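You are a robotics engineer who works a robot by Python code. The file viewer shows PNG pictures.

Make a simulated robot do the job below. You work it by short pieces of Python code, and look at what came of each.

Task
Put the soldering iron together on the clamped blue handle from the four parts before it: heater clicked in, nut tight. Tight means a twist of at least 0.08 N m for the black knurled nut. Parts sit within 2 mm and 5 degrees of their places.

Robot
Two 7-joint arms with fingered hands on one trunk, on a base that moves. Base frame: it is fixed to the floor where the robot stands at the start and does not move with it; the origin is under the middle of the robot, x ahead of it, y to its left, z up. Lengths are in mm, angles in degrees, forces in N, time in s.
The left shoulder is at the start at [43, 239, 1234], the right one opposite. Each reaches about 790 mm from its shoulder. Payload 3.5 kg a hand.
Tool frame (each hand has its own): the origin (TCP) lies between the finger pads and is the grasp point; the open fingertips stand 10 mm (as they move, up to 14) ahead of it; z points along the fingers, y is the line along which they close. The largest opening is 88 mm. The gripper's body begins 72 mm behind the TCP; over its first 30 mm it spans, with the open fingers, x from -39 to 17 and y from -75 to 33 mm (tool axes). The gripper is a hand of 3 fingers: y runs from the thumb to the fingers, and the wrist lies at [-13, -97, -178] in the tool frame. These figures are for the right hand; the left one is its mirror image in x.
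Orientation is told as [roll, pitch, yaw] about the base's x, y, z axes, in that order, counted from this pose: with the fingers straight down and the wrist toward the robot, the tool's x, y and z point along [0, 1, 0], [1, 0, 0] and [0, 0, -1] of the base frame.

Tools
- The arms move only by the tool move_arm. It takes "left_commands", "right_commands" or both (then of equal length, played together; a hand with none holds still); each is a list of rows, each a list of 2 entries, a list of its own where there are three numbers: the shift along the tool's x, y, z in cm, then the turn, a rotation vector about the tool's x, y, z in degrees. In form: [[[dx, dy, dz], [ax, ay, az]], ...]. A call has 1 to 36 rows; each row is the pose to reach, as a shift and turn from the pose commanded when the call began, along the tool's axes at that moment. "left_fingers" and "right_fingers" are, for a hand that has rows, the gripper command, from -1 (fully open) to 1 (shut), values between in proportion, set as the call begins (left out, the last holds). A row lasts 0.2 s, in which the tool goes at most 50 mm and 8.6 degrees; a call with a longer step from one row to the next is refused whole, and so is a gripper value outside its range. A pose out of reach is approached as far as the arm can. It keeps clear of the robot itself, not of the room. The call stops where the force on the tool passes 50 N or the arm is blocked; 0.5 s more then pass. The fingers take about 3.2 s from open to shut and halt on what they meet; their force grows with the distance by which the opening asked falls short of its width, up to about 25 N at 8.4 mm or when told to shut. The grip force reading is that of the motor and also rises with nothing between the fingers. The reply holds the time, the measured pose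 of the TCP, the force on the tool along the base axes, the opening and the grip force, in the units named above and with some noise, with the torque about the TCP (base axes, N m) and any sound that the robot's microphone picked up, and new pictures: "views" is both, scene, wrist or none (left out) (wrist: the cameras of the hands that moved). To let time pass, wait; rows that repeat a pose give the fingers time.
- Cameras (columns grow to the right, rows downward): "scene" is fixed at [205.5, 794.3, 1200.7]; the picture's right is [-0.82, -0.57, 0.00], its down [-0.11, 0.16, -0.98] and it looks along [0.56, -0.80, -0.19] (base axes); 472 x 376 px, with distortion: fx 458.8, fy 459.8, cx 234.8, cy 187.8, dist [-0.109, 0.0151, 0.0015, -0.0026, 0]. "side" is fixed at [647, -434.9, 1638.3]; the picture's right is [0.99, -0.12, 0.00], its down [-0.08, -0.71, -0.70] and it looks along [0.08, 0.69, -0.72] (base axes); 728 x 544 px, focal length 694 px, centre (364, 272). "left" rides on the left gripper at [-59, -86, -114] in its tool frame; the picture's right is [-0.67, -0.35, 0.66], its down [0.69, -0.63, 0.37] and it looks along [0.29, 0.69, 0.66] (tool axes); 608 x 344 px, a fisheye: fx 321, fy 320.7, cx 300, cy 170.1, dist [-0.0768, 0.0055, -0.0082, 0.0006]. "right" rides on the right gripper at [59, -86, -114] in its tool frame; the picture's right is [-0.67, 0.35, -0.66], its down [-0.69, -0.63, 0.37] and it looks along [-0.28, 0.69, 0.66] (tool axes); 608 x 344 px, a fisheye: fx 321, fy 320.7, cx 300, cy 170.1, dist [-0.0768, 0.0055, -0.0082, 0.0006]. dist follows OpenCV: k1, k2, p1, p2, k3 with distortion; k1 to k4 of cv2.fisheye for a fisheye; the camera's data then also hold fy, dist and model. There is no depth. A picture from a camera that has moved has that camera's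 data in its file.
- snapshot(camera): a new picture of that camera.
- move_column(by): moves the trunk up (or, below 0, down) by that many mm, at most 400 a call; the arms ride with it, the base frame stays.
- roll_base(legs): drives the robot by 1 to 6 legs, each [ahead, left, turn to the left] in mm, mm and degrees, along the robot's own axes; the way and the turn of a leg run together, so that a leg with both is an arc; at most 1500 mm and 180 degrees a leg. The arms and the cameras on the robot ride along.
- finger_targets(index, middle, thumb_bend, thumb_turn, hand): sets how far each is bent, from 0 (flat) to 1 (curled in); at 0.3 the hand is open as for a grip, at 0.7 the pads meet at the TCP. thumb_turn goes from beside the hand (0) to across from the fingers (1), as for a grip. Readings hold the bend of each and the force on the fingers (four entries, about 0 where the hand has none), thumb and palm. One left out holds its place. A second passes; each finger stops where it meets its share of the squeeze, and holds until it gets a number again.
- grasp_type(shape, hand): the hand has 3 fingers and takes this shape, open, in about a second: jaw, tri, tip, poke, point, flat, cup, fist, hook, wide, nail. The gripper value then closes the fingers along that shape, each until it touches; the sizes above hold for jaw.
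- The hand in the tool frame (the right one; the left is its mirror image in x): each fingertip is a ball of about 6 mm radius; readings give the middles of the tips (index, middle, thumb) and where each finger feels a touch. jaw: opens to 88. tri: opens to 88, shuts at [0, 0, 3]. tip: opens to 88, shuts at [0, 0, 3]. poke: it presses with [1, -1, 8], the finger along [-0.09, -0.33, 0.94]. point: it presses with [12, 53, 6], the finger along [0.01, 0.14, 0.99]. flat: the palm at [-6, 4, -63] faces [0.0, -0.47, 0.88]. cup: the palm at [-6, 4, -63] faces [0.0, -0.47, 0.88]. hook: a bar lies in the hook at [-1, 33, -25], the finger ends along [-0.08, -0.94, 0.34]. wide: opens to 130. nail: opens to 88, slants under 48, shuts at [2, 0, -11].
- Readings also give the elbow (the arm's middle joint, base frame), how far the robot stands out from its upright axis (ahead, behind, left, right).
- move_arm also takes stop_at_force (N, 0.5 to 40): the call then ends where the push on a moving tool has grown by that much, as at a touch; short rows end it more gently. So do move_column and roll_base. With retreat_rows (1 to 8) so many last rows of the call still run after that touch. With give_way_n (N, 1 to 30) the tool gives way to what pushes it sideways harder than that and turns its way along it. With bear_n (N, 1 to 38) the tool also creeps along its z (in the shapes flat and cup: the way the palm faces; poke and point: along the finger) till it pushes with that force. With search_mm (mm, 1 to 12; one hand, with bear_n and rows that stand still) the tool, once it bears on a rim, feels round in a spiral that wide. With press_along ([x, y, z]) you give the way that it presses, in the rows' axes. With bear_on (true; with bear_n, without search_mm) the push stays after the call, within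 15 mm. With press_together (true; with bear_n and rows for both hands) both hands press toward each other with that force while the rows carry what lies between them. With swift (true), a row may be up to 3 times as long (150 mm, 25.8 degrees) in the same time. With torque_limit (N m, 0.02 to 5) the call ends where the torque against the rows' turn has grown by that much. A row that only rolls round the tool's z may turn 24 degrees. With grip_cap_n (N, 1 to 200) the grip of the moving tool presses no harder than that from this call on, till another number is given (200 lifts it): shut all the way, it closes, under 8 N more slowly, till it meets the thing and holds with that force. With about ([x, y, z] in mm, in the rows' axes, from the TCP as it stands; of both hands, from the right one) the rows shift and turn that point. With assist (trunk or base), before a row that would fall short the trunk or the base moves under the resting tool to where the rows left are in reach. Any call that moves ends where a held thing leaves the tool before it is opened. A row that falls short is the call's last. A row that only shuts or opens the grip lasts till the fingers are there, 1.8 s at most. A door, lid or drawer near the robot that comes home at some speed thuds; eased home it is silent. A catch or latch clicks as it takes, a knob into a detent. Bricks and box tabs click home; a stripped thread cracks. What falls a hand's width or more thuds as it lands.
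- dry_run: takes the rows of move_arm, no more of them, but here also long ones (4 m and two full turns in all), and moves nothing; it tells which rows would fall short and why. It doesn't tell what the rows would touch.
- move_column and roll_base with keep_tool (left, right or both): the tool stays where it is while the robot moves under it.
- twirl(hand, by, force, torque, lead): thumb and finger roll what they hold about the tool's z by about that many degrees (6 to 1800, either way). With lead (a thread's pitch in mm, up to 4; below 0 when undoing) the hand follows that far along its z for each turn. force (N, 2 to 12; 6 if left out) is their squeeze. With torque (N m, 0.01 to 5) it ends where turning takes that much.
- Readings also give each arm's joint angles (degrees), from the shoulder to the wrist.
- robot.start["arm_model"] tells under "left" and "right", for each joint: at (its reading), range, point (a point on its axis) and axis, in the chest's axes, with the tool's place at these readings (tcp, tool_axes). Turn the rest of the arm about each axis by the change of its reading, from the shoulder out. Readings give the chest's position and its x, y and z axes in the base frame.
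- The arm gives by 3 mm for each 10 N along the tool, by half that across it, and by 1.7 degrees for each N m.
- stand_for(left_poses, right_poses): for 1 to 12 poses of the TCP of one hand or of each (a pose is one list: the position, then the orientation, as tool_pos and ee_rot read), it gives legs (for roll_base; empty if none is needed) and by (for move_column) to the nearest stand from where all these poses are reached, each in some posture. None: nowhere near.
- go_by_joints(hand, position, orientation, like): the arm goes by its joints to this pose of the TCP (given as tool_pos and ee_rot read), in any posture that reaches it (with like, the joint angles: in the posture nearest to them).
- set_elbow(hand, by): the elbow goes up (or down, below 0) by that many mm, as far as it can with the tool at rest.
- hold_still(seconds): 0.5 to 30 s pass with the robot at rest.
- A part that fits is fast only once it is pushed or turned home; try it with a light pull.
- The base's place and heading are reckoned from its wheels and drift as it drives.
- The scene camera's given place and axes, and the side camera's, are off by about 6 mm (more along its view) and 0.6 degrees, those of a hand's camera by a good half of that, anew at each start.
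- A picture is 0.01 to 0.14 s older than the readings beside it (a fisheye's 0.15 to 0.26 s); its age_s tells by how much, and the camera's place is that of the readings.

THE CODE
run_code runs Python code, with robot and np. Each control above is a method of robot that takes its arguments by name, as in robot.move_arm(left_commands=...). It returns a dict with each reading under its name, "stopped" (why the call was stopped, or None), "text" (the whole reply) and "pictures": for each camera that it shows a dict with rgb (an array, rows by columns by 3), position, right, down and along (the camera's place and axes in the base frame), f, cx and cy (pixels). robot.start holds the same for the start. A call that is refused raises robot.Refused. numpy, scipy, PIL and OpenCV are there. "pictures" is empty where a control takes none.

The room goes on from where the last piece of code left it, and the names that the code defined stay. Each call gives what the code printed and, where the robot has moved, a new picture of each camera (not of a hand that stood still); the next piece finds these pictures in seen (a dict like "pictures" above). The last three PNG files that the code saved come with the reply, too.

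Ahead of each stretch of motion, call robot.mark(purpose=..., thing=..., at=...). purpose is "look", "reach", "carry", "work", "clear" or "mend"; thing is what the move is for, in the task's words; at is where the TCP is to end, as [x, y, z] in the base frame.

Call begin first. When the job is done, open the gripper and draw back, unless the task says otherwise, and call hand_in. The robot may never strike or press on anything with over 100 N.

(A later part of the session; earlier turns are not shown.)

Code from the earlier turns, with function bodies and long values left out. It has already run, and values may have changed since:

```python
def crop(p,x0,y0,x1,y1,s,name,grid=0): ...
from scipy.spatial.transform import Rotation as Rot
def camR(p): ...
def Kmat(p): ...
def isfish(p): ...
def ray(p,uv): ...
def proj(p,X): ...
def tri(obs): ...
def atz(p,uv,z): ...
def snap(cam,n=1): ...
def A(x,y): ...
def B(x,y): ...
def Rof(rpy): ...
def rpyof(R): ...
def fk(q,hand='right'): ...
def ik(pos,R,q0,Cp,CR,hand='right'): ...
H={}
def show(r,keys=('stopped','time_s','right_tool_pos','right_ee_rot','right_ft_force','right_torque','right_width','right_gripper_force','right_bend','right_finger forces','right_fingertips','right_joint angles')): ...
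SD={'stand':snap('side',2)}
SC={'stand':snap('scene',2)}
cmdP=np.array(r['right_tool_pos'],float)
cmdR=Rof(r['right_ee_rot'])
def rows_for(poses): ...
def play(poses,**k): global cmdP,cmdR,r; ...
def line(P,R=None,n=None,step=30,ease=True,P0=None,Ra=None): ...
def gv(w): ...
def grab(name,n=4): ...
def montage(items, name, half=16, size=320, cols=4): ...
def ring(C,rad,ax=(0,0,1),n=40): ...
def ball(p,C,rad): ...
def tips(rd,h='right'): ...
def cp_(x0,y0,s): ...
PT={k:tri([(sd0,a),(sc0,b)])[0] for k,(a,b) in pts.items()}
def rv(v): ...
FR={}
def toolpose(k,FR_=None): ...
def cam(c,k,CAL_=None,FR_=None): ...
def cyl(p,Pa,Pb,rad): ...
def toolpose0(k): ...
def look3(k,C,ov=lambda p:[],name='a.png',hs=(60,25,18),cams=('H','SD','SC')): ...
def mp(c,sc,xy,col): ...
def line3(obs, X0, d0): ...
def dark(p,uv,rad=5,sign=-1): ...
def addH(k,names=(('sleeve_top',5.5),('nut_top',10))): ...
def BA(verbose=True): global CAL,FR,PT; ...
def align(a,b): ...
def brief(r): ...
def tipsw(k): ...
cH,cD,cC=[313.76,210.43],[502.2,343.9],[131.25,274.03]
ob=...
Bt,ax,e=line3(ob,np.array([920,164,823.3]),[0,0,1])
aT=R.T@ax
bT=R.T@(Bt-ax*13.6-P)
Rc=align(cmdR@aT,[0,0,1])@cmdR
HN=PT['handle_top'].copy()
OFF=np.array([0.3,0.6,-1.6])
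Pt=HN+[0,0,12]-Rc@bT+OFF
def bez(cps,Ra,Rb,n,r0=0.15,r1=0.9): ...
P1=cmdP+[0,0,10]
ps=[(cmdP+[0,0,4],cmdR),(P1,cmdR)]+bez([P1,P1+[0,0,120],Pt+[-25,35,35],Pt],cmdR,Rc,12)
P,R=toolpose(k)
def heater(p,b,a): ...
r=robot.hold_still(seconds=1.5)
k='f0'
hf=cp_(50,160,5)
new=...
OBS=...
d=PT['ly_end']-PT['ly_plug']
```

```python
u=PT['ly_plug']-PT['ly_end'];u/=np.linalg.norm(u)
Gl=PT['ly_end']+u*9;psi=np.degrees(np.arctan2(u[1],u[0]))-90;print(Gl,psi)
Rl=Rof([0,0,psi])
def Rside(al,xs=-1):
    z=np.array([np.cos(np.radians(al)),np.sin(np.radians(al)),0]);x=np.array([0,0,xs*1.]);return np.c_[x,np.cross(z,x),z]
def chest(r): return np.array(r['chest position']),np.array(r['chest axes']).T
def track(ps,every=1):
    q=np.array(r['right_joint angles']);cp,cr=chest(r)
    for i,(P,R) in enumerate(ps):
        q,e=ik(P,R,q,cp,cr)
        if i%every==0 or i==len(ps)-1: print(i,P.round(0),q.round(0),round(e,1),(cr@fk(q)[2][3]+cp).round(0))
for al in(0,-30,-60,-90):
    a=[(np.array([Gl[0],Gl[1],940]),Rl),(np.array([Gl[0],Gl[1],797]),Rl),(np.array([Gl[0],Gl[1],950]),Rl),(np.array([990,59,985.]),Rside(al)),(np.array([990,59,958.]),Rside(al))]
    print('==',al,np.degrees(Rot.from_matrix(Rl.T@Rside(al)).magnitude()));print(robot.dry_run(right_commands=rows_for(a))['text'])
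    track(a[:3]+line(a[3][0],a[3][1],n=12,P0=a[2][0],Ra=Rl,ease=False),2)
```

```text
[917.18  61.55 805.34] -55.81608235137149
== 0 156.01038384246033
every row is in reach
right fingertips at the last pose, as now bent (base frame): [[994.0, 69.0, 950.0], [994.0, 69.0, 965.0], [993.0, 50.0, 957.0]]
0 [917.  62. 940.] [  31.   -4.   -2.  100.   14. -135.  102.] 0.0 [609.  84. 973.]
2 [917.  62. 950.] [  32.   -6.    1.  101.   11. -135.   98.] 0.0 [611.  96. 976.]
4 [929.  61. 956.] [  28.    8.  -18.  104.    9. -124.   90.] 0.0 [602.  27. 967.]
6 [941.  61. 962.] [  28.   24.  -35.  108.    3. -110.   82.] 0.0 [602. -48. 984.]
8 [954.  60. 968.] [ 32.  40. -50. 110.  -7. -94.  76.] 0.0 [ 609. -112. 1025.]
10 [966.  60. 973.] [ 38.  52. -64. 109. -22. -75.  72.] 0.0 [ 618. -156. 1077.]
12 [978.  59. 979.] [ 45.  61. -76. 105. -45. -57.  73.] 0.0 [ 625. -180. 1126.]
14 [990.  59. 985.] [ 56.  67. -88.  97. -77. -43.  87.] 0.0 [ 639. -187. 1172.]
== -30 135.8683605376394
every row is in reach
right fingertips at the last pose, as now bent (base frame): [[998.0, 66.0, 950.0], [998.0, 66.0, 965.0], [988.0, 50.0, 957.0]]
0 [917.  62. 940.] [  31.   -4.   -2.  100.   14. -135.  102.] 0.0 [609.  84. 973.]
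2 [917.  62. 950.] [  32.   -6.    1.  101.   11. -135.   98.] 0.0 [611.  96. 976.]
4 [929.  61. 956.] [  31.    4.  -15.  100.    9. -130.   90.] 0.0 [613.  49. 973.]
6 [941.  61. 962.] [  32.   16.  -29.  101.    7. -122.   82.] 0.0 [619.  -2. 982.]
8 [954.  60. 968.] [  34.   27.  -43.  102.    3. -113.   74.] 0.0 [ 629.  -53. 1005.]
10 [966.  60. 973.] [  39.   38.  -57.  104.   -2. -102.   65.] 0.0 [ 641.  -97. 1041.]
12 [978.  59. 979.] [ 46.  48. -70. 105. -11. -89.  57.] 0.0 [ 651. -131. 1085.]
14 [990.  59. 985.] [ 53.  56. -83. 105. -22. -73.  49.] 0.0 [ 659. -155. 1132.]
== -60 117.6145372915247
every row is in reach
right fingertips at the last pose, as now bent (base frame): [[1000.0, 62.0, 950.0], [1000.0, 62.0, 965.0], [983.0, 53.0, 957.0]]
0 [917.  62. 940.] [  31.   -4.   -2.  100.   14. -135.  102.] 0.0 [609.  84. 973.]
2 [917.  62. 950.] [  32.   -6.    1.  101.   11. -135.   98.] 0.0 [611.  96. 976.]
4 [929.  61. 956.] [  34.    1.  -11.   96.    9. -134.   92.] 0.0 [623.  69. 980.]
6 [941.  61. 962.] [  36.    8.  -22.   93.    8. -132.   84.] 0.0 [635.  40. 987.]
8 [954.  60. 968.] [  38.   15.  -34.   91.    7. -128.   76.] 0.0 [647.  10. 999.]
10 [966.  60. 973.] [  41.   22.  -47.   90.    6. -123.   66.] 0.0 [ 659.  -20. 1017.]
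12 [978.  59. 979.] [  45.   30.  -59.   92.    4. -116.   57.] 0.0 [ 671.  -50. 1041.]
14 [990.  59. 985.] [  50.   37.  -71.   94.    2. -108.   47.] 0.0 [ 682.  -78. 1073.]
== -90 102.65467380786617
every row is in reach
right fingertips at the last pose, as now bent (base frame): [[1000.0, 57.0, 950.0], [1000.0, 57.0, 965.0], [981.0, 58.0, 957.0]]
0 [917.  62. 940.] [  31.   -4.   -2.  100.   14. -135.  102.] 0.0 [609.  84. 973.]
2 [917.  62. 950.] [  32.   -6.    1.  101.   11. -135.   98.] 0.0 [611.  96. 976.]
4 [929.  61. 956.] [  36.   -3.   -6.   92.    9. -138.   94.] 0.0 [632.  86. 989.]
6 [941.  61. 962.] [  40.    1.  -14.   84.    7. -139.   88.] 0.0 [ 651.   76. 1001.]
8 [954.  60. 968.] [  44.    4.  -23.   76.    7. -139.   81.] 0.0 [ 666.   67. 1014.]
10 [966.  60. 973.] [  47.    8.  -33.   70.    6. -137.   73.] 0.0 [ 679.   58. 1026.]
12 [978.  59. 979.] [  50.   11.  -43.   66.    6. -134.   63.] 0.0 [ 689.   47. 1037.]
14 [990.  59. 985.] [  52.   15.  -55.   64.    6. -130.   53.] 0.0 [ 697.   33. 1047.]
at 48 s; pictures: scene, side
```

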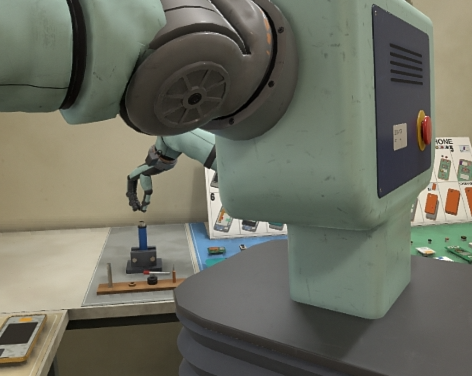

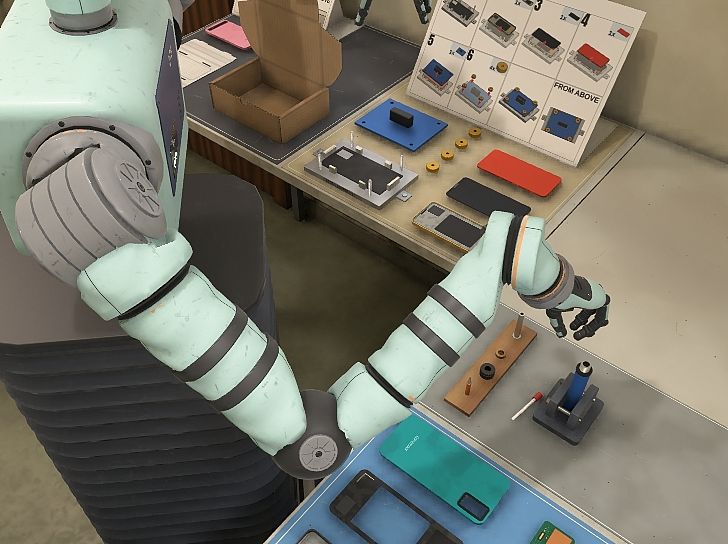

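```python
robot.mark(purpose="mend",thing="heater",at=[916,61,800])
r=robot.grasp_type(shape='nail',hand='right');brief(r)
Pt=np.array([Gl[0],Gl[1],826.])-Rl[:,0]*2+OFF
ps=bez([cmdP,[Pt[0]+5,Pt[1]+5,965],[Pt[0],Pt[1],950],[Pt[0],Pt[1],900],Pt],cmdR,Rl,16,0,0.8)
play(ps,right_fingers=gv(15))
grab('f1');k='f1';P,R=toolpose(k);print(P,cmdP,R.T@(Gl-P))
look3(k,Gl+[0,0,22],lambda p:heater(p,PT['ly_plug'],-u)+[ball(p,t,5.3) for t in tipsw(k)],hs=(80,35,25))
```

```text
right_tool_pos: [966.9, 83.1, 960.2]
right_ee_rot: [2.1, -3.0, -0.2]
right_ft_force: [0.9, -0.2, 0.0]
right_torque: [-0.01, -0.01, 0.0]
right_width: 79.8
right_gripper_force: 0.0
right_shape: nail
right_bend: [0.32, 0.91, 0.33, 0.98]
right_finger forces: [0.0, 0.0, 0.0, 0.0, 0.0, 0.1]
right_fingertips: [[0.8, 46.3, 3.1], [-7.6, -5.0, -35.9], [0.3, -47.0, 2.3]]
time_s: 52.6
right_tool_pos: [916.6, 61.6, 823.2]
right_ee_rot: [-0.1, -0.2, -55.8]
right_ft_force: [0.1, -0.2, 0.2]
right_torque: [-0.02, -0.02, -0.01]
right_width: 16.3
right_gripper_force: 0.1
right_shape: nail
right_bend: [0.72, 0.93, 0.5, 1.0]
right_finger forces: [0.0, 0.0, 0.1, 0.0, 0.0, 0.0]
right_fingertips: [[2.3, 13.4, -9.9], [-8.0, -3.0, -39.6], [2.1, -14.5, -12.2]]
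right_joint angles: [26.8, 13.2, -22.3, 87.1, 24.8, -119.6, 119.6]
right_elbow: [596.5, 6.4, 969.6]
right joints allow a turn about the tool's z of: [70.0, -200.0]
[916.65  61.39 823.2 ] [915.83  61.02 824.4 ] [ 0.56  0.12 17.85]
H centre [301.74 217.41] scale 2.75
SD centre [518.61 406.2 ] scale 6.285714285714286
SC centre [165.36 263.22] scale 8.8
at 53 s; pictures: scene, right, side, a.png
```

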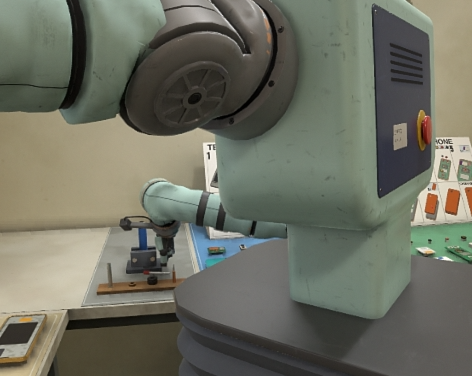

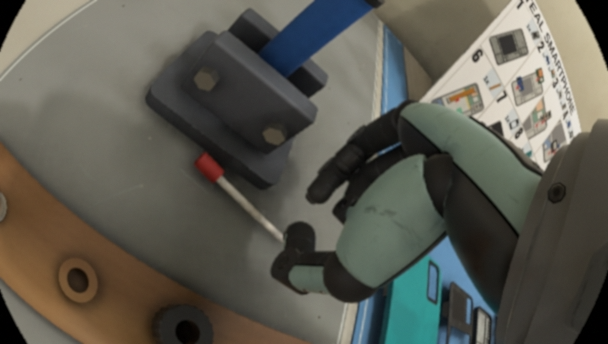

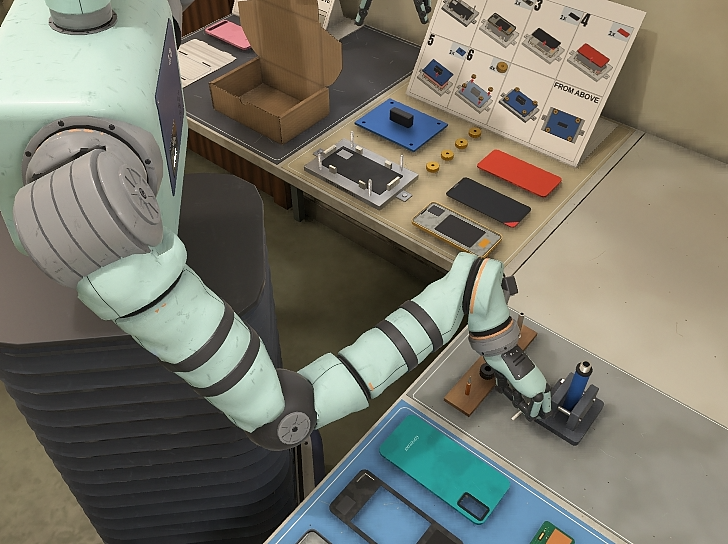

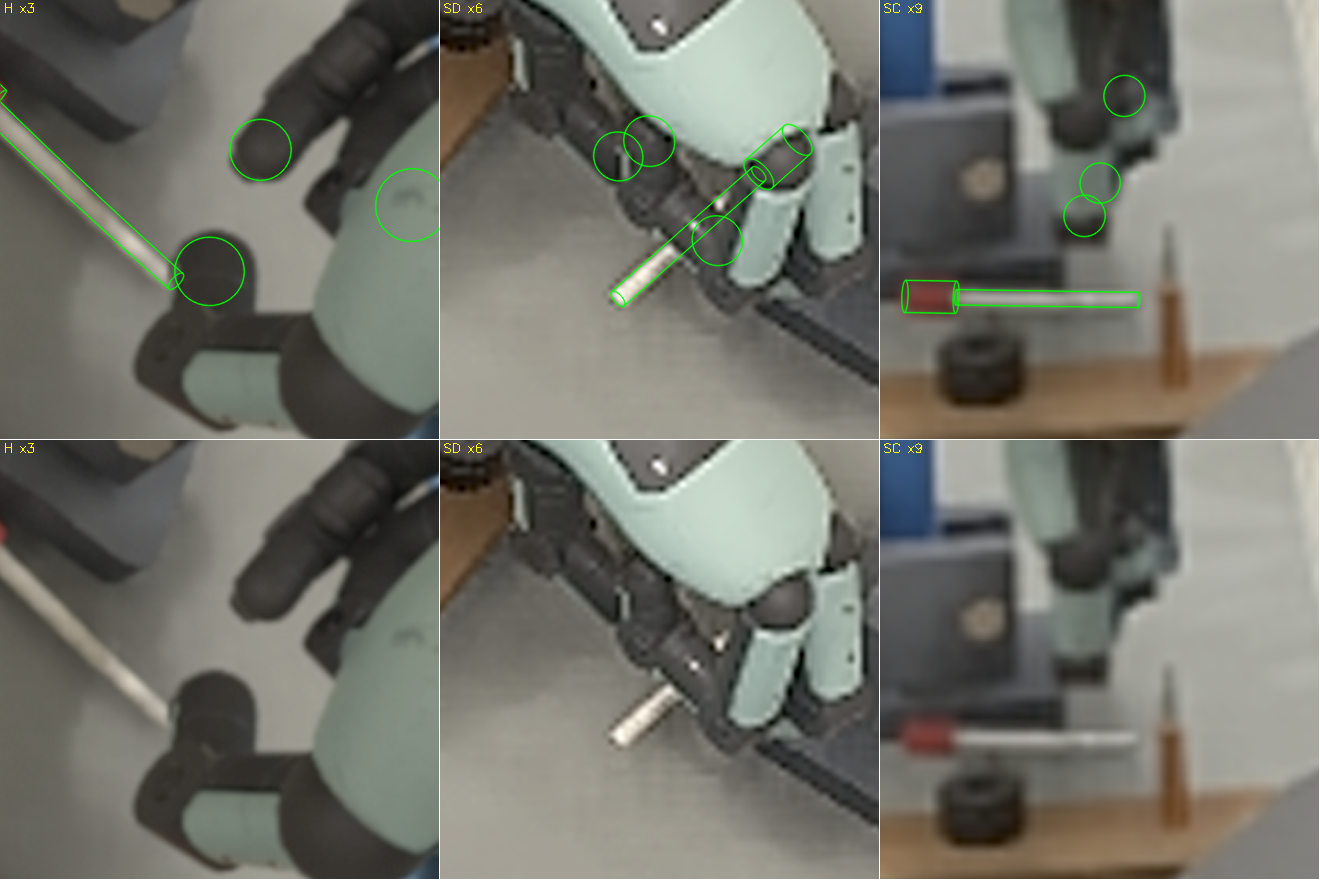

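```python
k='f1';cH=[301.74,217.41];p=cam('H',k)
for n,rad in(('socket',8),):
    u0=proj(p,PT[n]);print(n,u0,dark(H[k],u0,12))
for xy in[(110,117),(135,112),(160,85),(185,20)]:
    X=atz(p,mp(cH,2.75,xy,0),812.5);print(X,R.T@(X-P))
for xy in[(20,128),(80,186),(150,256)]:
    X=atz(p,mp(cH,2.75,xy,0),805.5);print(X,R.T@(X-P))
print(R.T@(PT['jawA']-P))
crop(H[k],180,110,400,320,5,'a.png',10)
```

```text
socket [ 77.01 280.01] [ 79.28 276.53]
[942.03  63.36 812.5 ] [22.11 12.62 10.69]
[941.96  57.12 812.5 ] [18.54 17.74 10.72]
[946.18  48.4  812.5 ] [17.12 27.33 10.75]
[958.96  34.69 812.5 ] [19.96 45.85 10.81]
[945.12  78.28 805.5 ] [33.08  2.01 17.64]
[932.23  70.01 805.5 ] [17.76  1.59 17.67]
[915.89  60.43 805.5 ] [-1.14  0.31 17.7 ]
[ 26.97  27.22 -27.25]
at 53 s; pictures: a.png
```

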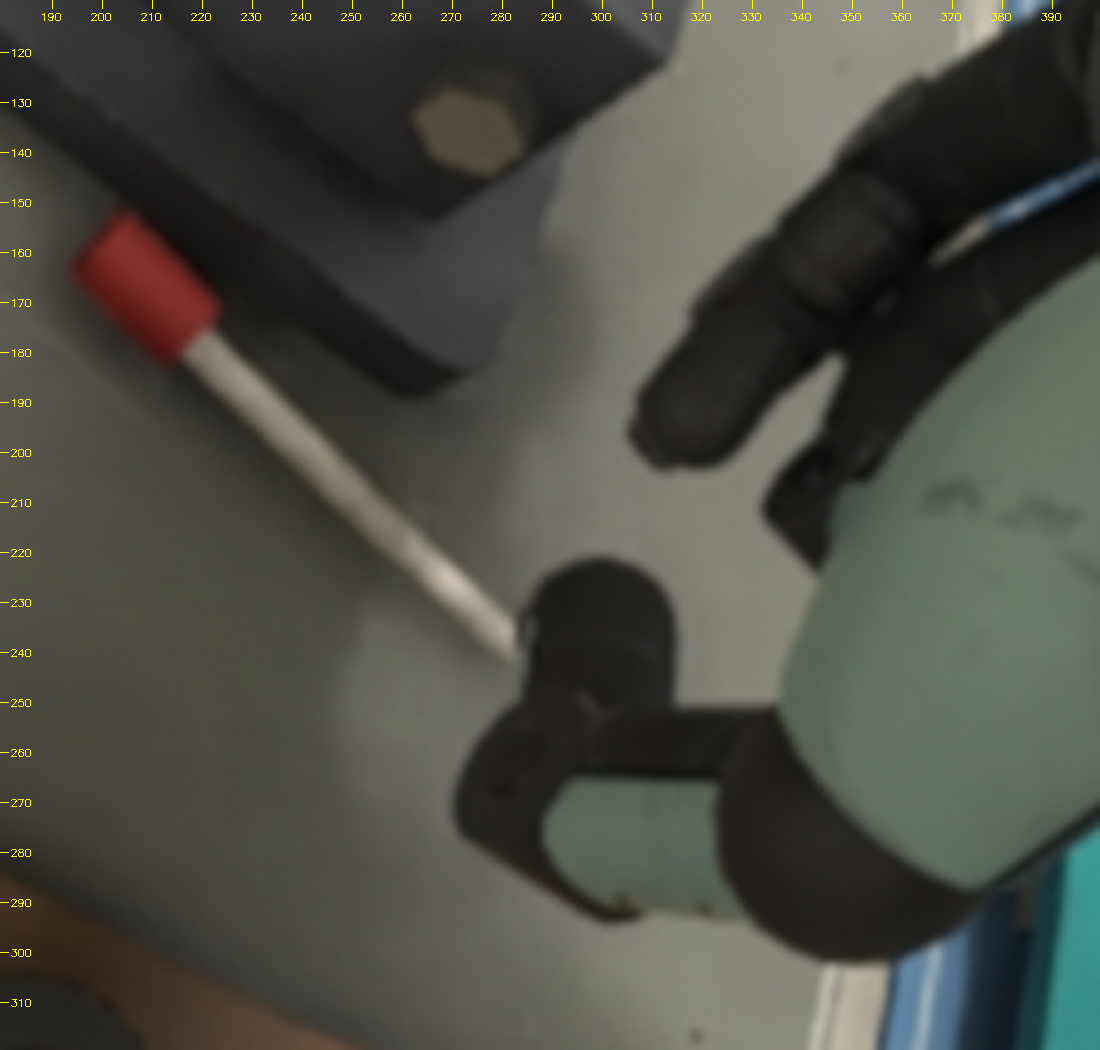

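```python
Pn=cmdP+Rl[:,0]*2.0+Rl[:,1]*1.0+[0,0,-21]
play(line(Pn,n=3),stop_at_force=4)
play([(cmdP,cmdR)]*5,bear_n=3)
grab('f2',2)
play([(cmdP,cmdR)]*10,bear_n=3,right_fingers=1,grip_cap_n=5)
grab('f3');k='f3';P,R=toolpose(k);print(P,cmdP,R.T@(Gl-P))
look3(k,Gl+[0,0,5],lambda p:heater(p,PT['ly_plug'],-u)+[ball(p,t,5.3) for t in tipsw(k)],hs=(80,35,25))
crop(H[k],180,110,400,320,5,'b.png',10)
```

```text
time_s: 53.8
right_tool_pos: [920.7, 61.5, 803.2]
right_ee_rot: [-0.1, -0.3, -55.8]
right_ft_force: [-0.3, 0.0, 0.3]
right_torque: [-0.01, -0.02, 0.02]
right_width: 16.3
right_gripper_force: 0.1
right_shape: nail
right_bend: [0.72, 0.93, 0.5, 1.0]
right_finger forces: [0.1, 0.0, 0.1, 0.0, 0.1, 0.0]
right_fingertips: [[2.3, 13.4, -9.9], [-8.0, -3.0, -39.6], [2.1, -14.5, -12.2]]
right_joint angles: [27.2, 13.7, -24.3, 82.7, 23.0, -114.5, 119.8]
right_elbow: [597.5, 3.2, 968.4]
right joints allow a turn about the tool's z of: [60.0, -180.0]
time_s: 55.0
right_tool_pos: [920.7, 63.1, 797.9]
right_ee_rot: [0.0, -0.2, -55.8]
right_ft_force: [-1.0, 0.1, 1.2]
right_mean force: [-0.02, 0.23, 0.17]
right_torque: [0.01, 0.03, 0.02]
right_width: 16.4
right_gripper_force: 0.0
right_shape: nail
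right_bend: [0.72, 0.93, 0.5, 1.0]
right_finger forces: [0.2, 0.0, 0.0, 0.1, 0.0, 0.1]
right_fingertips: [[2.3, 13.4, -9.9], [-8.0, -3.0, -39.6], [2.1, -14.5, -12.2]]
right_joint angles: [27.2, 13.7, -24.7, 81.9, 22.6, -113.4, 119.8]
right_elbow: [597.5, 3.2, 968.4]
right joints allow a turn about the tool's z of: [60.0, -180.0]
time_s: 57.8
right_tool_pos: [920.5, 62.9, 797.8]
right_ee_rot: [0.0, -0.3, -55.8]
right_ft_force: [0.7, 0.0, 3.4]
right_mean force: [0.76, -0.29, 2.71]
right_torque: [0.01, -0.01, -0.06]
right_width: 0.2
right_gripper_force: 6.0
right_shape: nail
right_bend: [0.76, 0.99, 0.5, 1.0]
right_finger forces: [7.0, 0.0, 0.0, 0.0, 4.6, 0.0]
right_fingertips: [[3.4, 3.1, -9.8], [-6.7, -2.9, -47.0], [2.7, -7.9, -12.0]]
right_touch: [[3.3, -0.6, -6.3], -, [0.9, -4.3, -6.9]]
right_joint angles: [27.2, 13.7, -24.7, 81.9, 22.5, -113.3, 119.8]
right_elbow: [597.5, 3.2, 968.4]
right joints allow a turn about the tool's z of: [60.0, -180.0]
[920.17  62.74 797.74] [920.5  62.9 797.8] [-3.14 -0.65 -7.6 ]
H centre [318.96 218.7 ] scale 2.75
SD centre [516.65 412.94] scale 6.285714285714286
SC centre [165.72 270.16] scale 8.8
at 58 s; pictures: scene, right, side, a.png, b.png
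```

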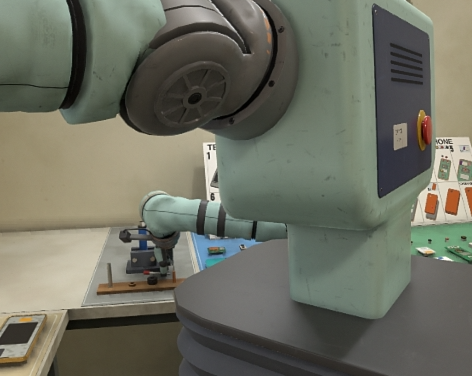

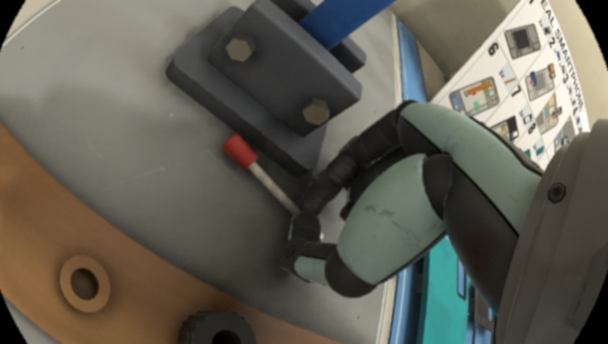

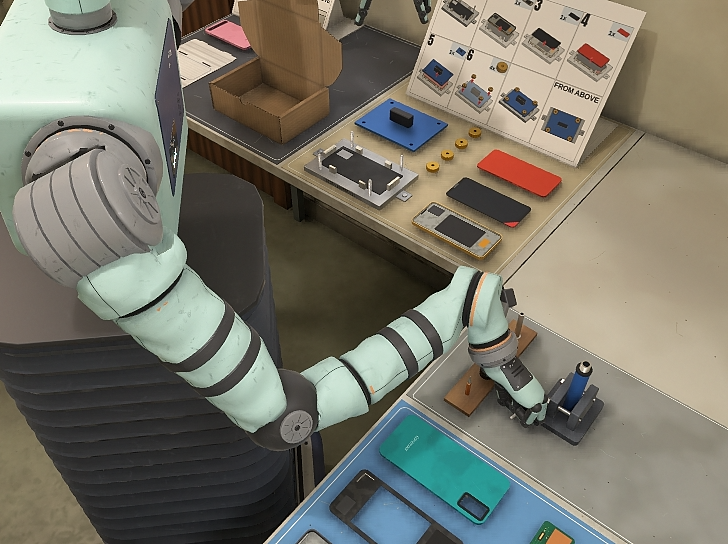

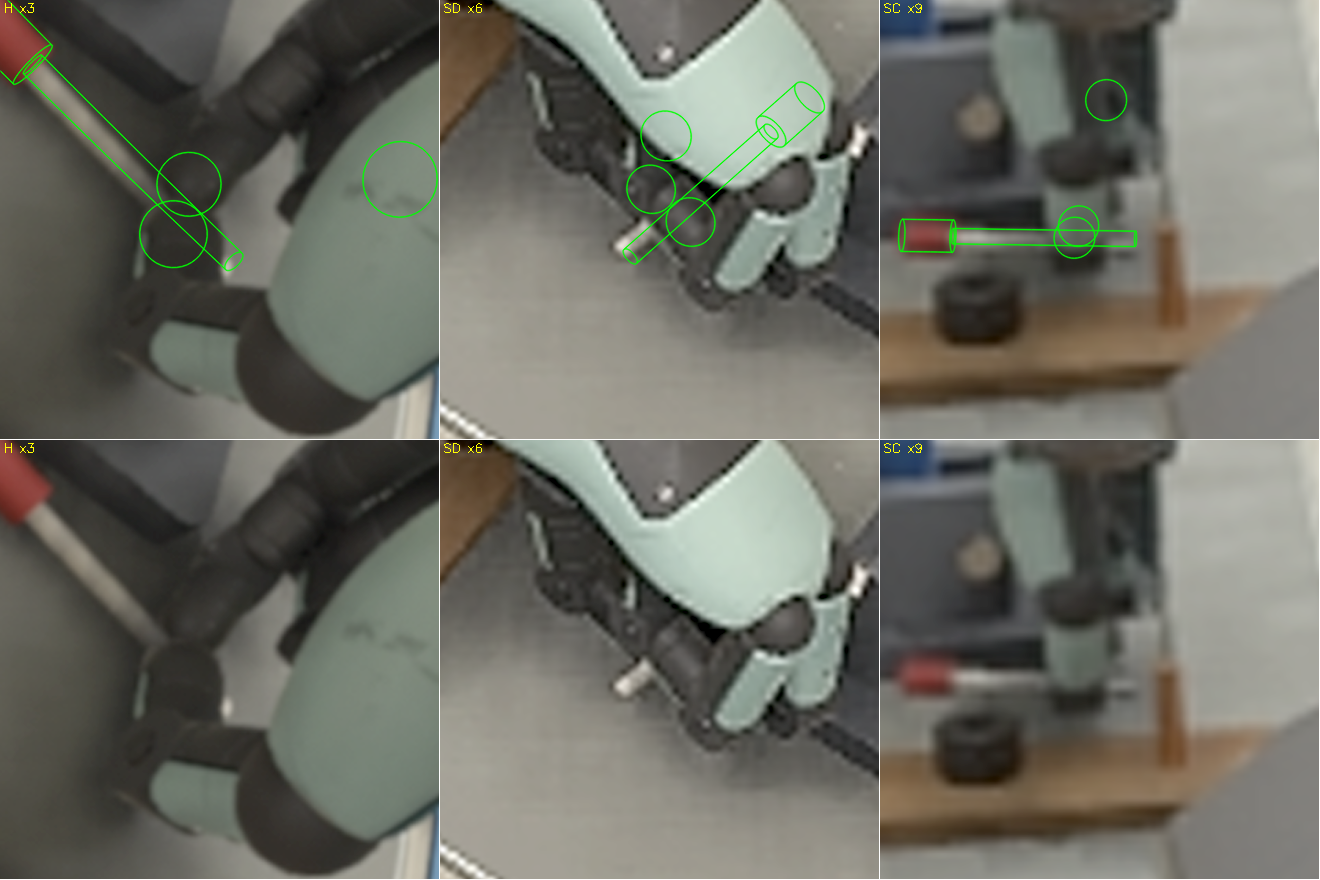

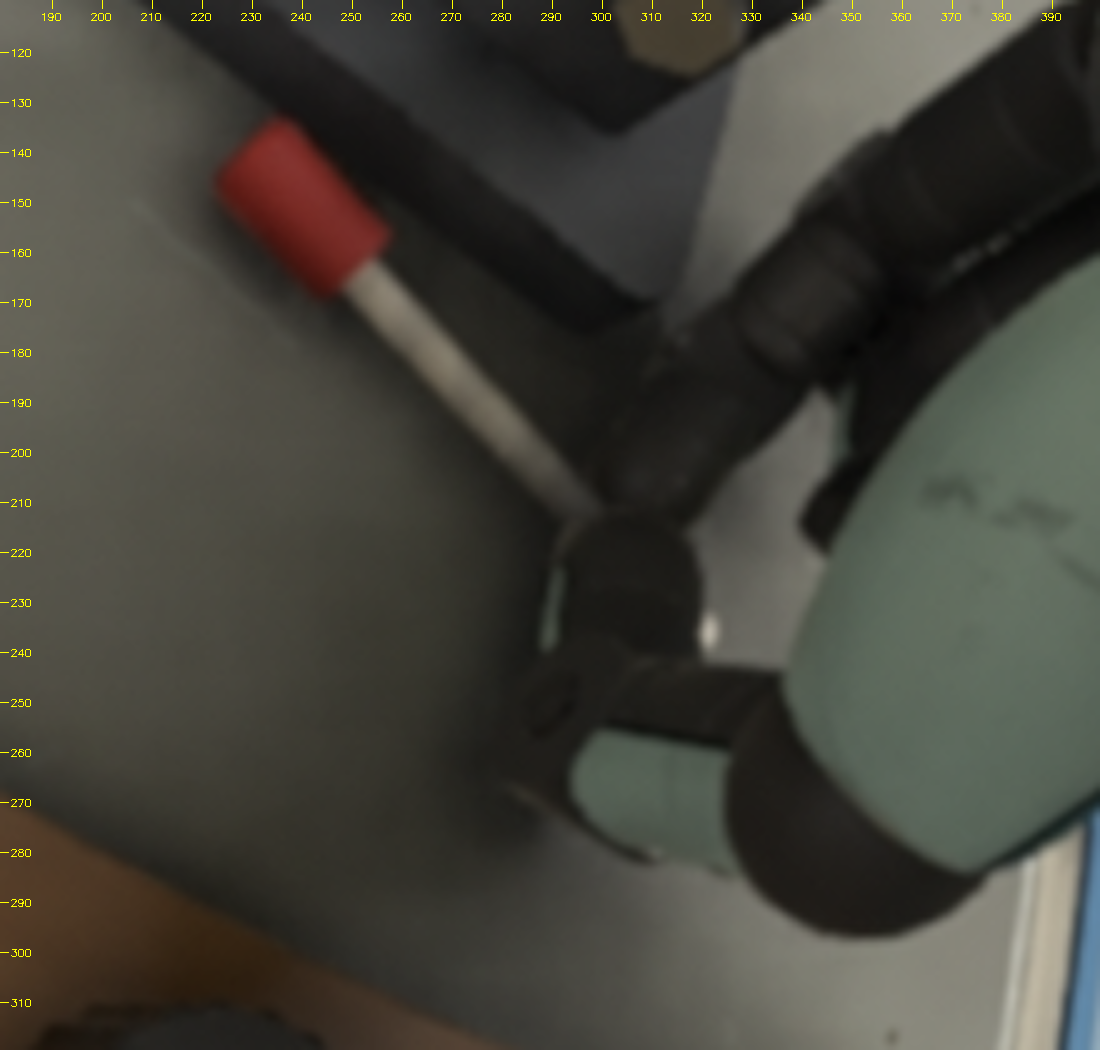

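```python
Pn=cmdP+[0,0,9]
play([(cmdP+[0,0,4],cmdR),(Pn,cmdR)]);grab('f4',2)
r=robot.hold_still(seconds=1.5);brief(r)
grab('f5');k='f5';P,R=toolpose(k)
montage([(H[q],(270,190),q,[],85) for q in('f3','f4','f5')]+[(SC[q],(158,266),q,[],22) for q in('f3','f4','f5')],'a.png',size=440,cols=3)
```

```text
time_s: 58.5
right_tool_pos: [919.8, 61.7, 804.8]
right_ee_rot: [0.0, -0.2, -55.8]
right_ft_force: [-0.1, -0.6, -0.3]
right_torque: [-0.01, -0.04, 0.02]
right_width: 0.2
right_gripper_force: 5.6
right_shape: nail
right_bend: [0.76, 0.99, 0.51, 1.0]
right_finger forces: [3.5, 0.1, 0.0, 0.0, 3.4, 0.1]
right_fingertips: [[3.4, 3.1, -9.8], [-6.7, -2.9, -47.0], [2.7, -7.9, -12.0]]
right_touch: [[0.6, -0.6, -7.2], -, [1.7, -4.1, -6.8]]
right_joint angles: [27.1, 13.4, -23.7, 83.3, 22.9, -115.0, 119.4]
right_elbow: [597.3, 2.9, 969.9]
right joints allow a turn about the tool's z of: [60.0, -180.0]
right_tool_pos: [919.9, 61.8, 804.7]
right_ee_rot: [0.0, -0.2, -55.8]
right_ft_force: [0.0, 0.5, 0.7]
right_mean force: [0.15, 0.04, -0.1]
right_torque: [-0.01, 0.0, 0.0]
right_width: 0.2
right_gripper_force: 4.4
right_shape: nail
right_bend: [0.76, 1.0, 0.51, 1.0]
right_finger forces: [4.9, 0.2, 0.1, 0.1, 4.4, 0.0]
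right_fingertips: [[3.4, 3.1, -9.8], [-7.0, -1.7, -48.5], [2.7, -7.9, -12.0]]
right_touch: [[0.8, -0.7, -6.7], -, [1.4, -3.8, -7.2]]
at 60 s; pictures: scene, right, side, a.png
```

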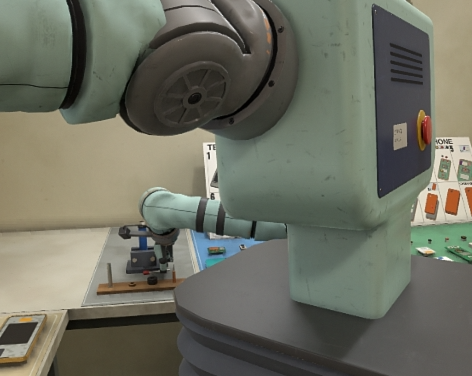

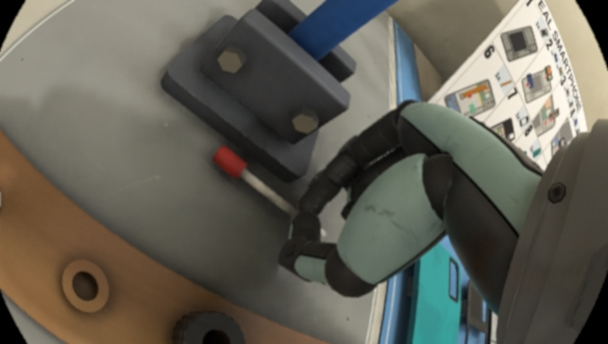

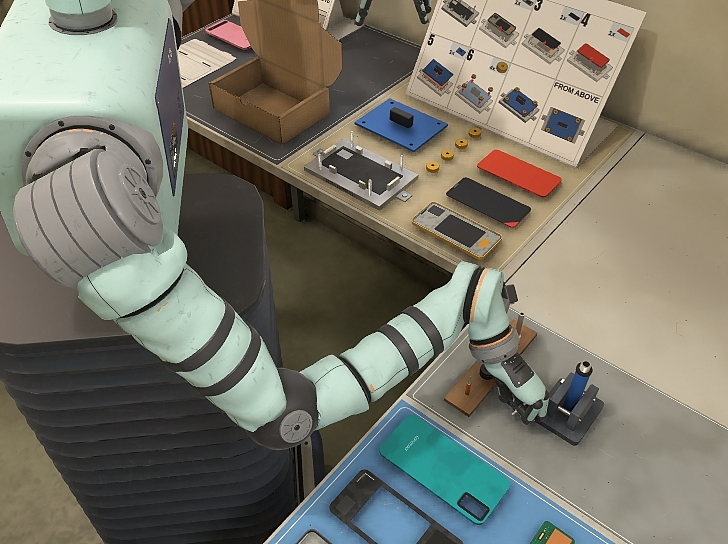

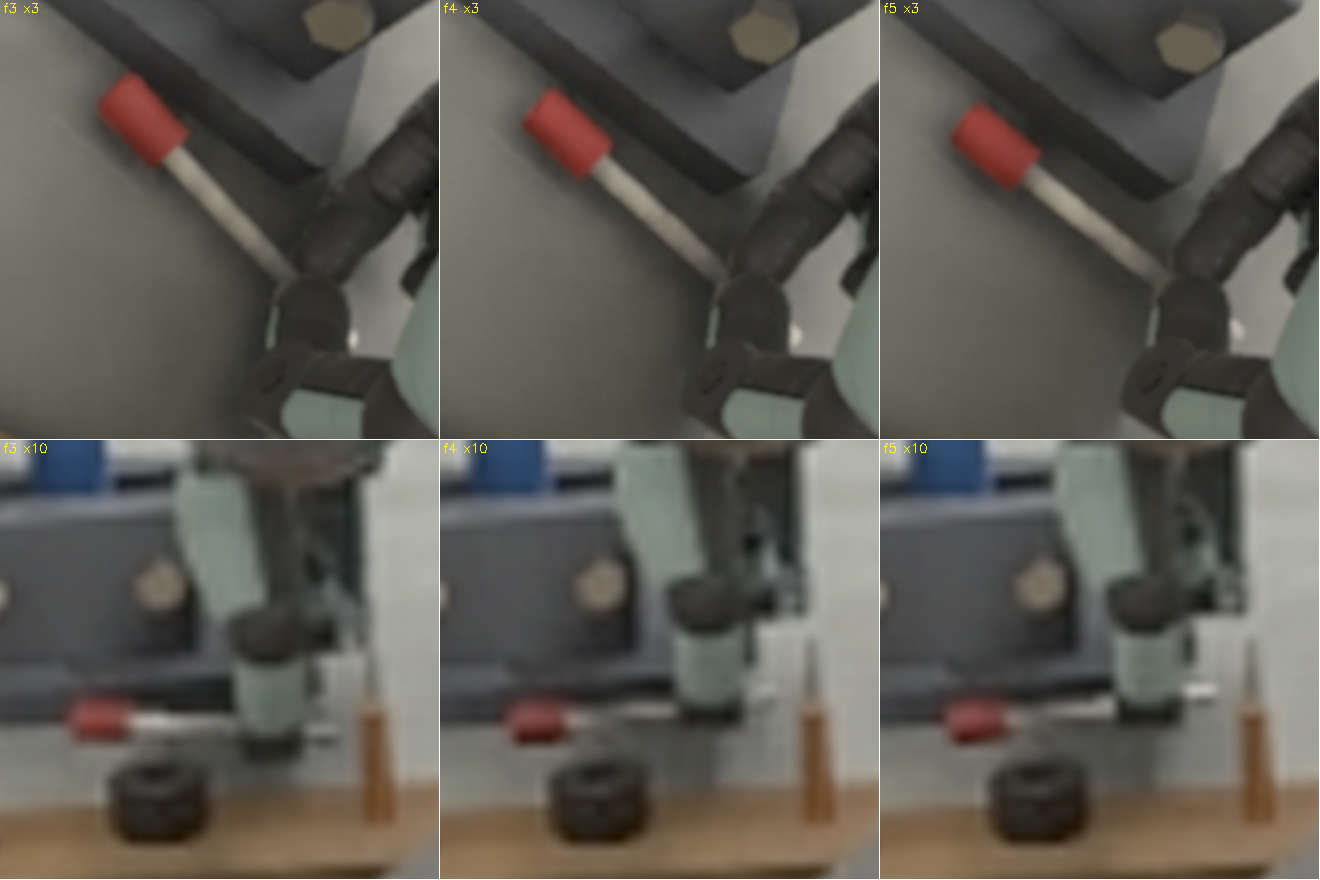

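```python
Pn=cmdP-Rl[:,0]*35-Rl[:,1]*2;Pn[2]=801.0
robot.mark(purpose="mend",thing="heater",at=Pn.round(0).tolist())
play(line(Pn,n=7),stop_at_force=3)
Pu=cmdP+Rl[:,0]*22+[0,0,25]
play([(cmdP,cmdR)]*4+bez([cmdP,cmdP+[0,0,22],Pu],cmdR,cmdR,5),right_fingers=gv(14))
r=robot.finger_targets(index=0.63,middle=0.63,thumb_bend=0.63,hand='right');brief(r)
grab('f6');k='f6';P,R=toolpose(k);print(P,cmdP)
look3(k,P+[0,0,-12],lambda p:[ball(p,t,5.3) for t in tipsw(k)],hs=(80,35,25))
```

```text
time_s: 62.0
right_tool_pos: [888.7, 43.4, 800.2]
right_ee_rot: [0.0, -0.2, -55.8]
right_ft_force: [1.3, -0.4, -0.1]
right_torque: [0.0, 0.03, 0.04]
right_width: 0.2
right_gripper_force: 5.4
right_shape: nail
right_bend: [0.76, 1.0, 0.5, 1.0]
right_finger forces: [5.7, 0.1, 0.1, 0.0, 6.5, 0.0]
right_fingertips: [[3.4, 3.1, -9.8], [-7.0, -1.7, -48.5], [2.7, -7.9, -12.0]]
right_touch: [[1.9, -1.0, -7.1], -, [0.4, -3.6, -6.7]]
right_joint angles: [20.7, 15.5, -22.9, 90.8, 22.6, -115.8, 118.5]
right_elbow: [564.1, -11.3, 953.7]
right joints allow a turn about the tool's z of: [70.0, -100.0]
time_s: 65.1
right_tool_pos: [906.7, 56.4, 825.4]
right_ee_rot: [-0.1, -0.2, -56.0]
right_ft_force: [0.4, -0.4, -0.2]
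right_torque: [-0.01, -0.01, -0.02]
right_width: 14.7
right_gripper_force: 0.1
right_shape: nail
right_bend: [0.72, 0.93, 0.5, 1.0]
right_finger forces: [0.0, 0.0, 0.0, 0.0, 0.1, 0.0]
right_fingertips: [[2.2, 12.8, -9.6], [-6.7, -3.1, -39.6], [1.8, -13.4, -12.4]]
right_joint angles: [24.7, 13.3, -21.4, 89.8, 24.5, -120.5, 118.9]
right_elbow: [587.1, 1.1, 962.7]
right joints allow a turn about the tool's z of: [70.0, -330.0]
right_tool_pos: [907.0, 56.6, 825.9]
right_ee_rot: [0.0, -0.2, -56.0]
right_ft_force: [0.7, -0.1, -0.3]
right_mean force: [0.02, -0.01, -0.13]
right_torque: [-0.01, 0.03, 0.02]
right_width: 0.9
right_gripper_force: 0.0
right_shape: fingers
right_bend: [0.74, 0.88, 0.59, 1.0]
right_finger forces: [0.0, 0.1, 0.0, 0.0, 0.0, 0.0]
right_fingertips: [[3.8, 8.1, -7.6], [-7.8, -1.0, -33.1], [1.4, -8.2, -6.0]]
[907.17  56.65 826.04] [908.62  57.25 826.  ]
H centre [281.17 226.97] scale 2.75
SD centre [511.   415.27] scale 6.285714285714286
SC centre [170.29 268.86] scale 8.8
at 66 s; pictures: scene, right, side, a.png
```

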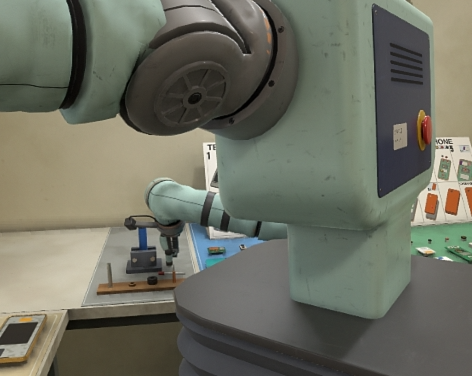

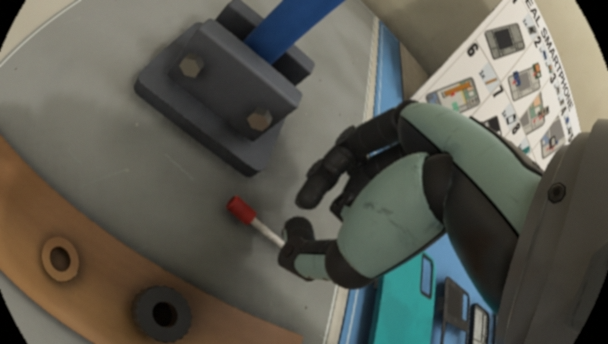

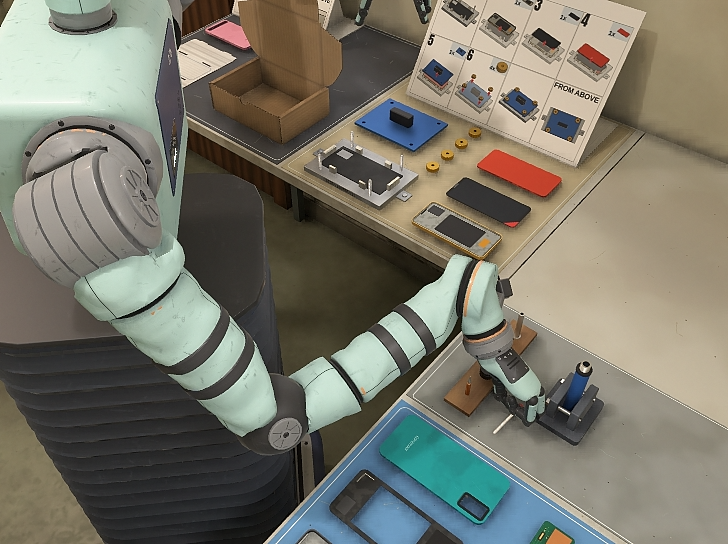

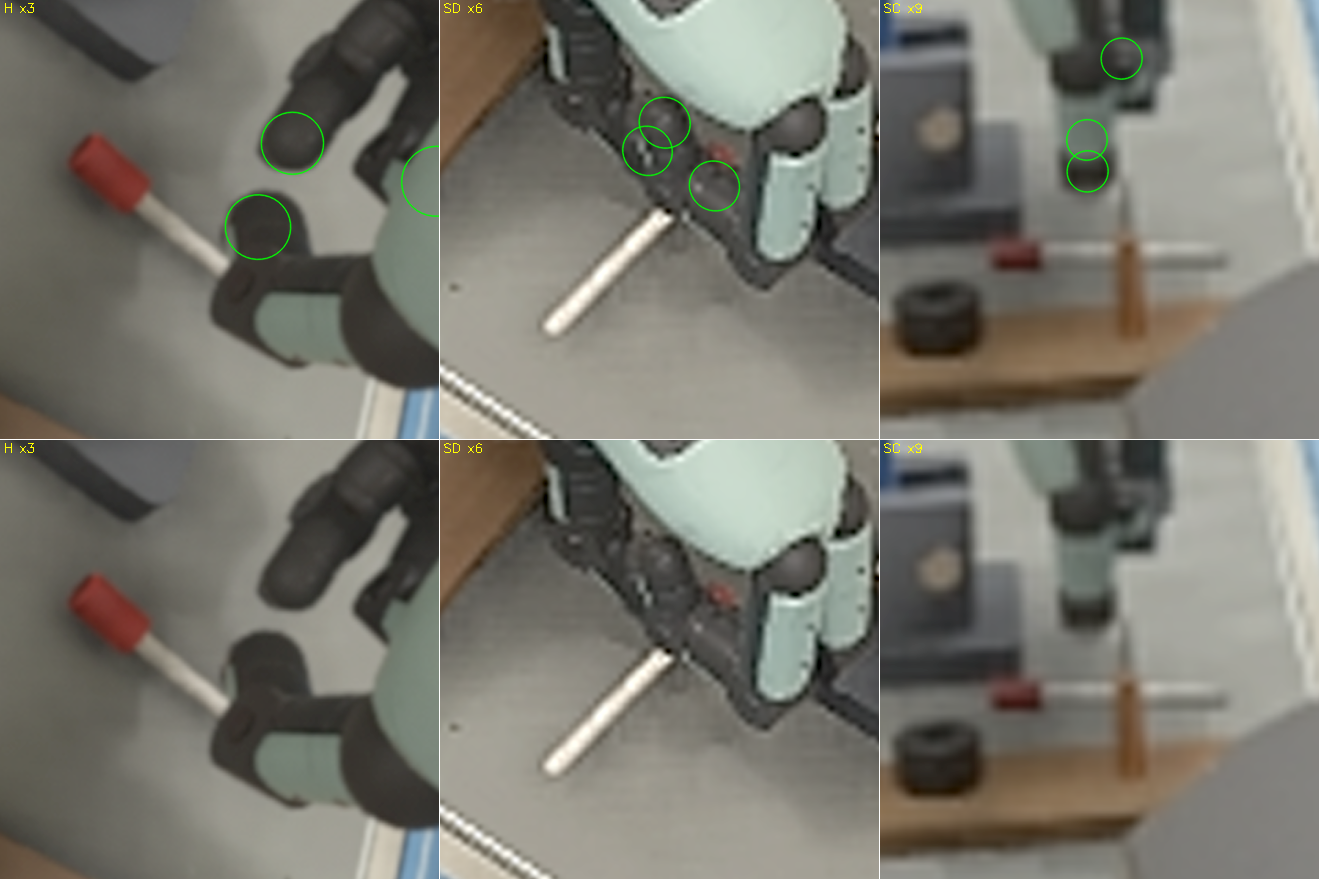

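```python
k='f6';addH(k,(('socket',11),('nut_top',13)))
cH,cD,cC=[281.17,226.97],[511.,415.27],[170.29,268.86]
new={'l2_joint':[('H',mp(cH,2.75,(140,202),0)),('SC',mp(cC,8.8,(1042,254),2))],'l2_end':[('SD',mp(cD,6.286,(550,330),1)),('SC',mp(cC,8.8,(1226,256),2))]}
for n,l in new.items():
    PT[n]=tri([(cam(c,k),uv) for c,uv in l])[0];print(n,PT[n])
BA(False);P,R=toolpose(k)
E=atz(cam('SD',k),new['l2_end'][0][1],805.1);print(E,R.T@(E-P))
for xy in[(140,202),(180,235),(220,267)]:
    X=atz(cam('H',k),mp(cH,2.75,xy,0),806);print(X,R.T@(X-P))
for xy in[(610,270),(662,217)]:
    X=atz(cam('SD',k),mp(cD,6.286,xy,1),805.7);print(X,R.T@(X-P))
```

```text
socket [ 59.01 258.19] [ 61.67 254.16]
nut_top [163.19 314.09] [162.48 313.65]
l2_joint [915.85  68.56 807.35]
l2_end [879.34  38.72 803.74]
cost 67.25098038015418 105
  out ('H', 'stand', 'idx') [0.65 2.18]
  out ('H', 'h0', 'idx') [-1.46  0.1 ]
  out ('H', 'h8', 'sleeve_top') [0.86 0.28]
  out ('H', 'h8', 'nut_top') [-0.77 -0.2 ]
  out ('H', 'h9', 'idx') [ 2.11 -1.36]
  out ('SC', 'h9', 'idx') [-0.09 -0.74]
[878.85  37.77 805.1 ] [-33.9   -0.22  21.1 ]
[915.23  66.1  806.  ] [12.12 -3.25 20.15]
[907.06  60.15 806.  ] [ 2.02 -2.91 20.16]
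[898.64  53.95 806.  ] [-8.43 -2.51 20.17]
[895.55  50.47 805.7 ] [-12.94  -1.36  20.48]
[910.55  62.25 805.7 ] [ 6.08 -2.69 20.46]
at 66 s; pictures: none, as the robot has not moved
```

```python
OBS=[o for o in OBS if o[1]!='f6'];FR.pop('f6',None)
robot.mark(purpose="mend",thing="heater",at=[906,59,812])
r=robot.grasp_type(shape='tri',hand='right');brief(r)
Rl=Rof([0,0,psi+3.5]);Pn=cmdP-Rl[:,1]*1.8-Rl[:,0]*0.5;Pn[2]=816.5
ps=line(Pn,Rl,n=11)
play(ps+ps[-1:]*2,right_fingers=gv(13),grip_cap_n=8)
grab('f7');k='f7';P,R=toolpose(k);print(P,cmdP)
look3(k,P+[0,0,-5],lambda p:[ball(p,t,5.3) for t in tipsw(k)]+[proj(p,[[*(P+R[:,0]*s)[:2],806] for s in range(-30,31,5)])],hs=(70,30,25))
```

```text
right_tool_pos: [907.0, 56.6, 825.9]
right_ee_rot: [0.0, -0.2, -56.0]
right_ft_force: [0.8, 0.7, -0.5]
right_torque: [0.01, -0.01, 0.0]
right_width: 82.4
right_gripper_force: 0.0
right_shape: tri
right_bend: [0.31, 0.35, 0.32, 0.98]
right_finger forces: [0.0, 0.1, 0.0, 0.1, 0.1, 0.0]
right_fingertips: [[5.8, 48.2, 3.2], [-7.4, 44.2, 3.9], [-0.2, -49.1, 2.4]]
time_s: 70.0
right_tool_pos: [905.8, 58.1, 815.8]
right_ee_rot: [0.2, 0.0, -52.6]
right_ft_force: [-1.5, 0.3, -0.8]
right_mean force: [-0.31, 0.09, -0.31]
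right_torque: [0.01, -0.04, 0.01]
right_width: 11.4
right_gripper_force: 0.1
right_shape: tri
right_bend: [0.64, 0.64, 0.65, 1.0]
right_finger forces: [0.0, 0.1, 0.1, 0.0, 0.0, 0.0]
right_fingertips: [[7.1, 13.1, 3.6], [-8.3, 12.6, 3.7], [0.0, -14.1, 3.7]]
right_joint angles: [24.1, 15.4, -23.6, 89.8, 24.5, -116.0, 116.4]
right_elbow: [580.3, -7.0, 966.4]
right joints allow a turn about the tool's z of: [70.0, -210.0]
[906.3   57.95 815.31] [907.13  58.37 816.5 ]
H centre [289.98 223.41] scale 3.142857142857143
SD centre [509.65 415.99] scale 7.333333333333333
SC centre [170.27 270.67] scale 8.8
at 70 s; pictures: scene, right, side, a.png
```

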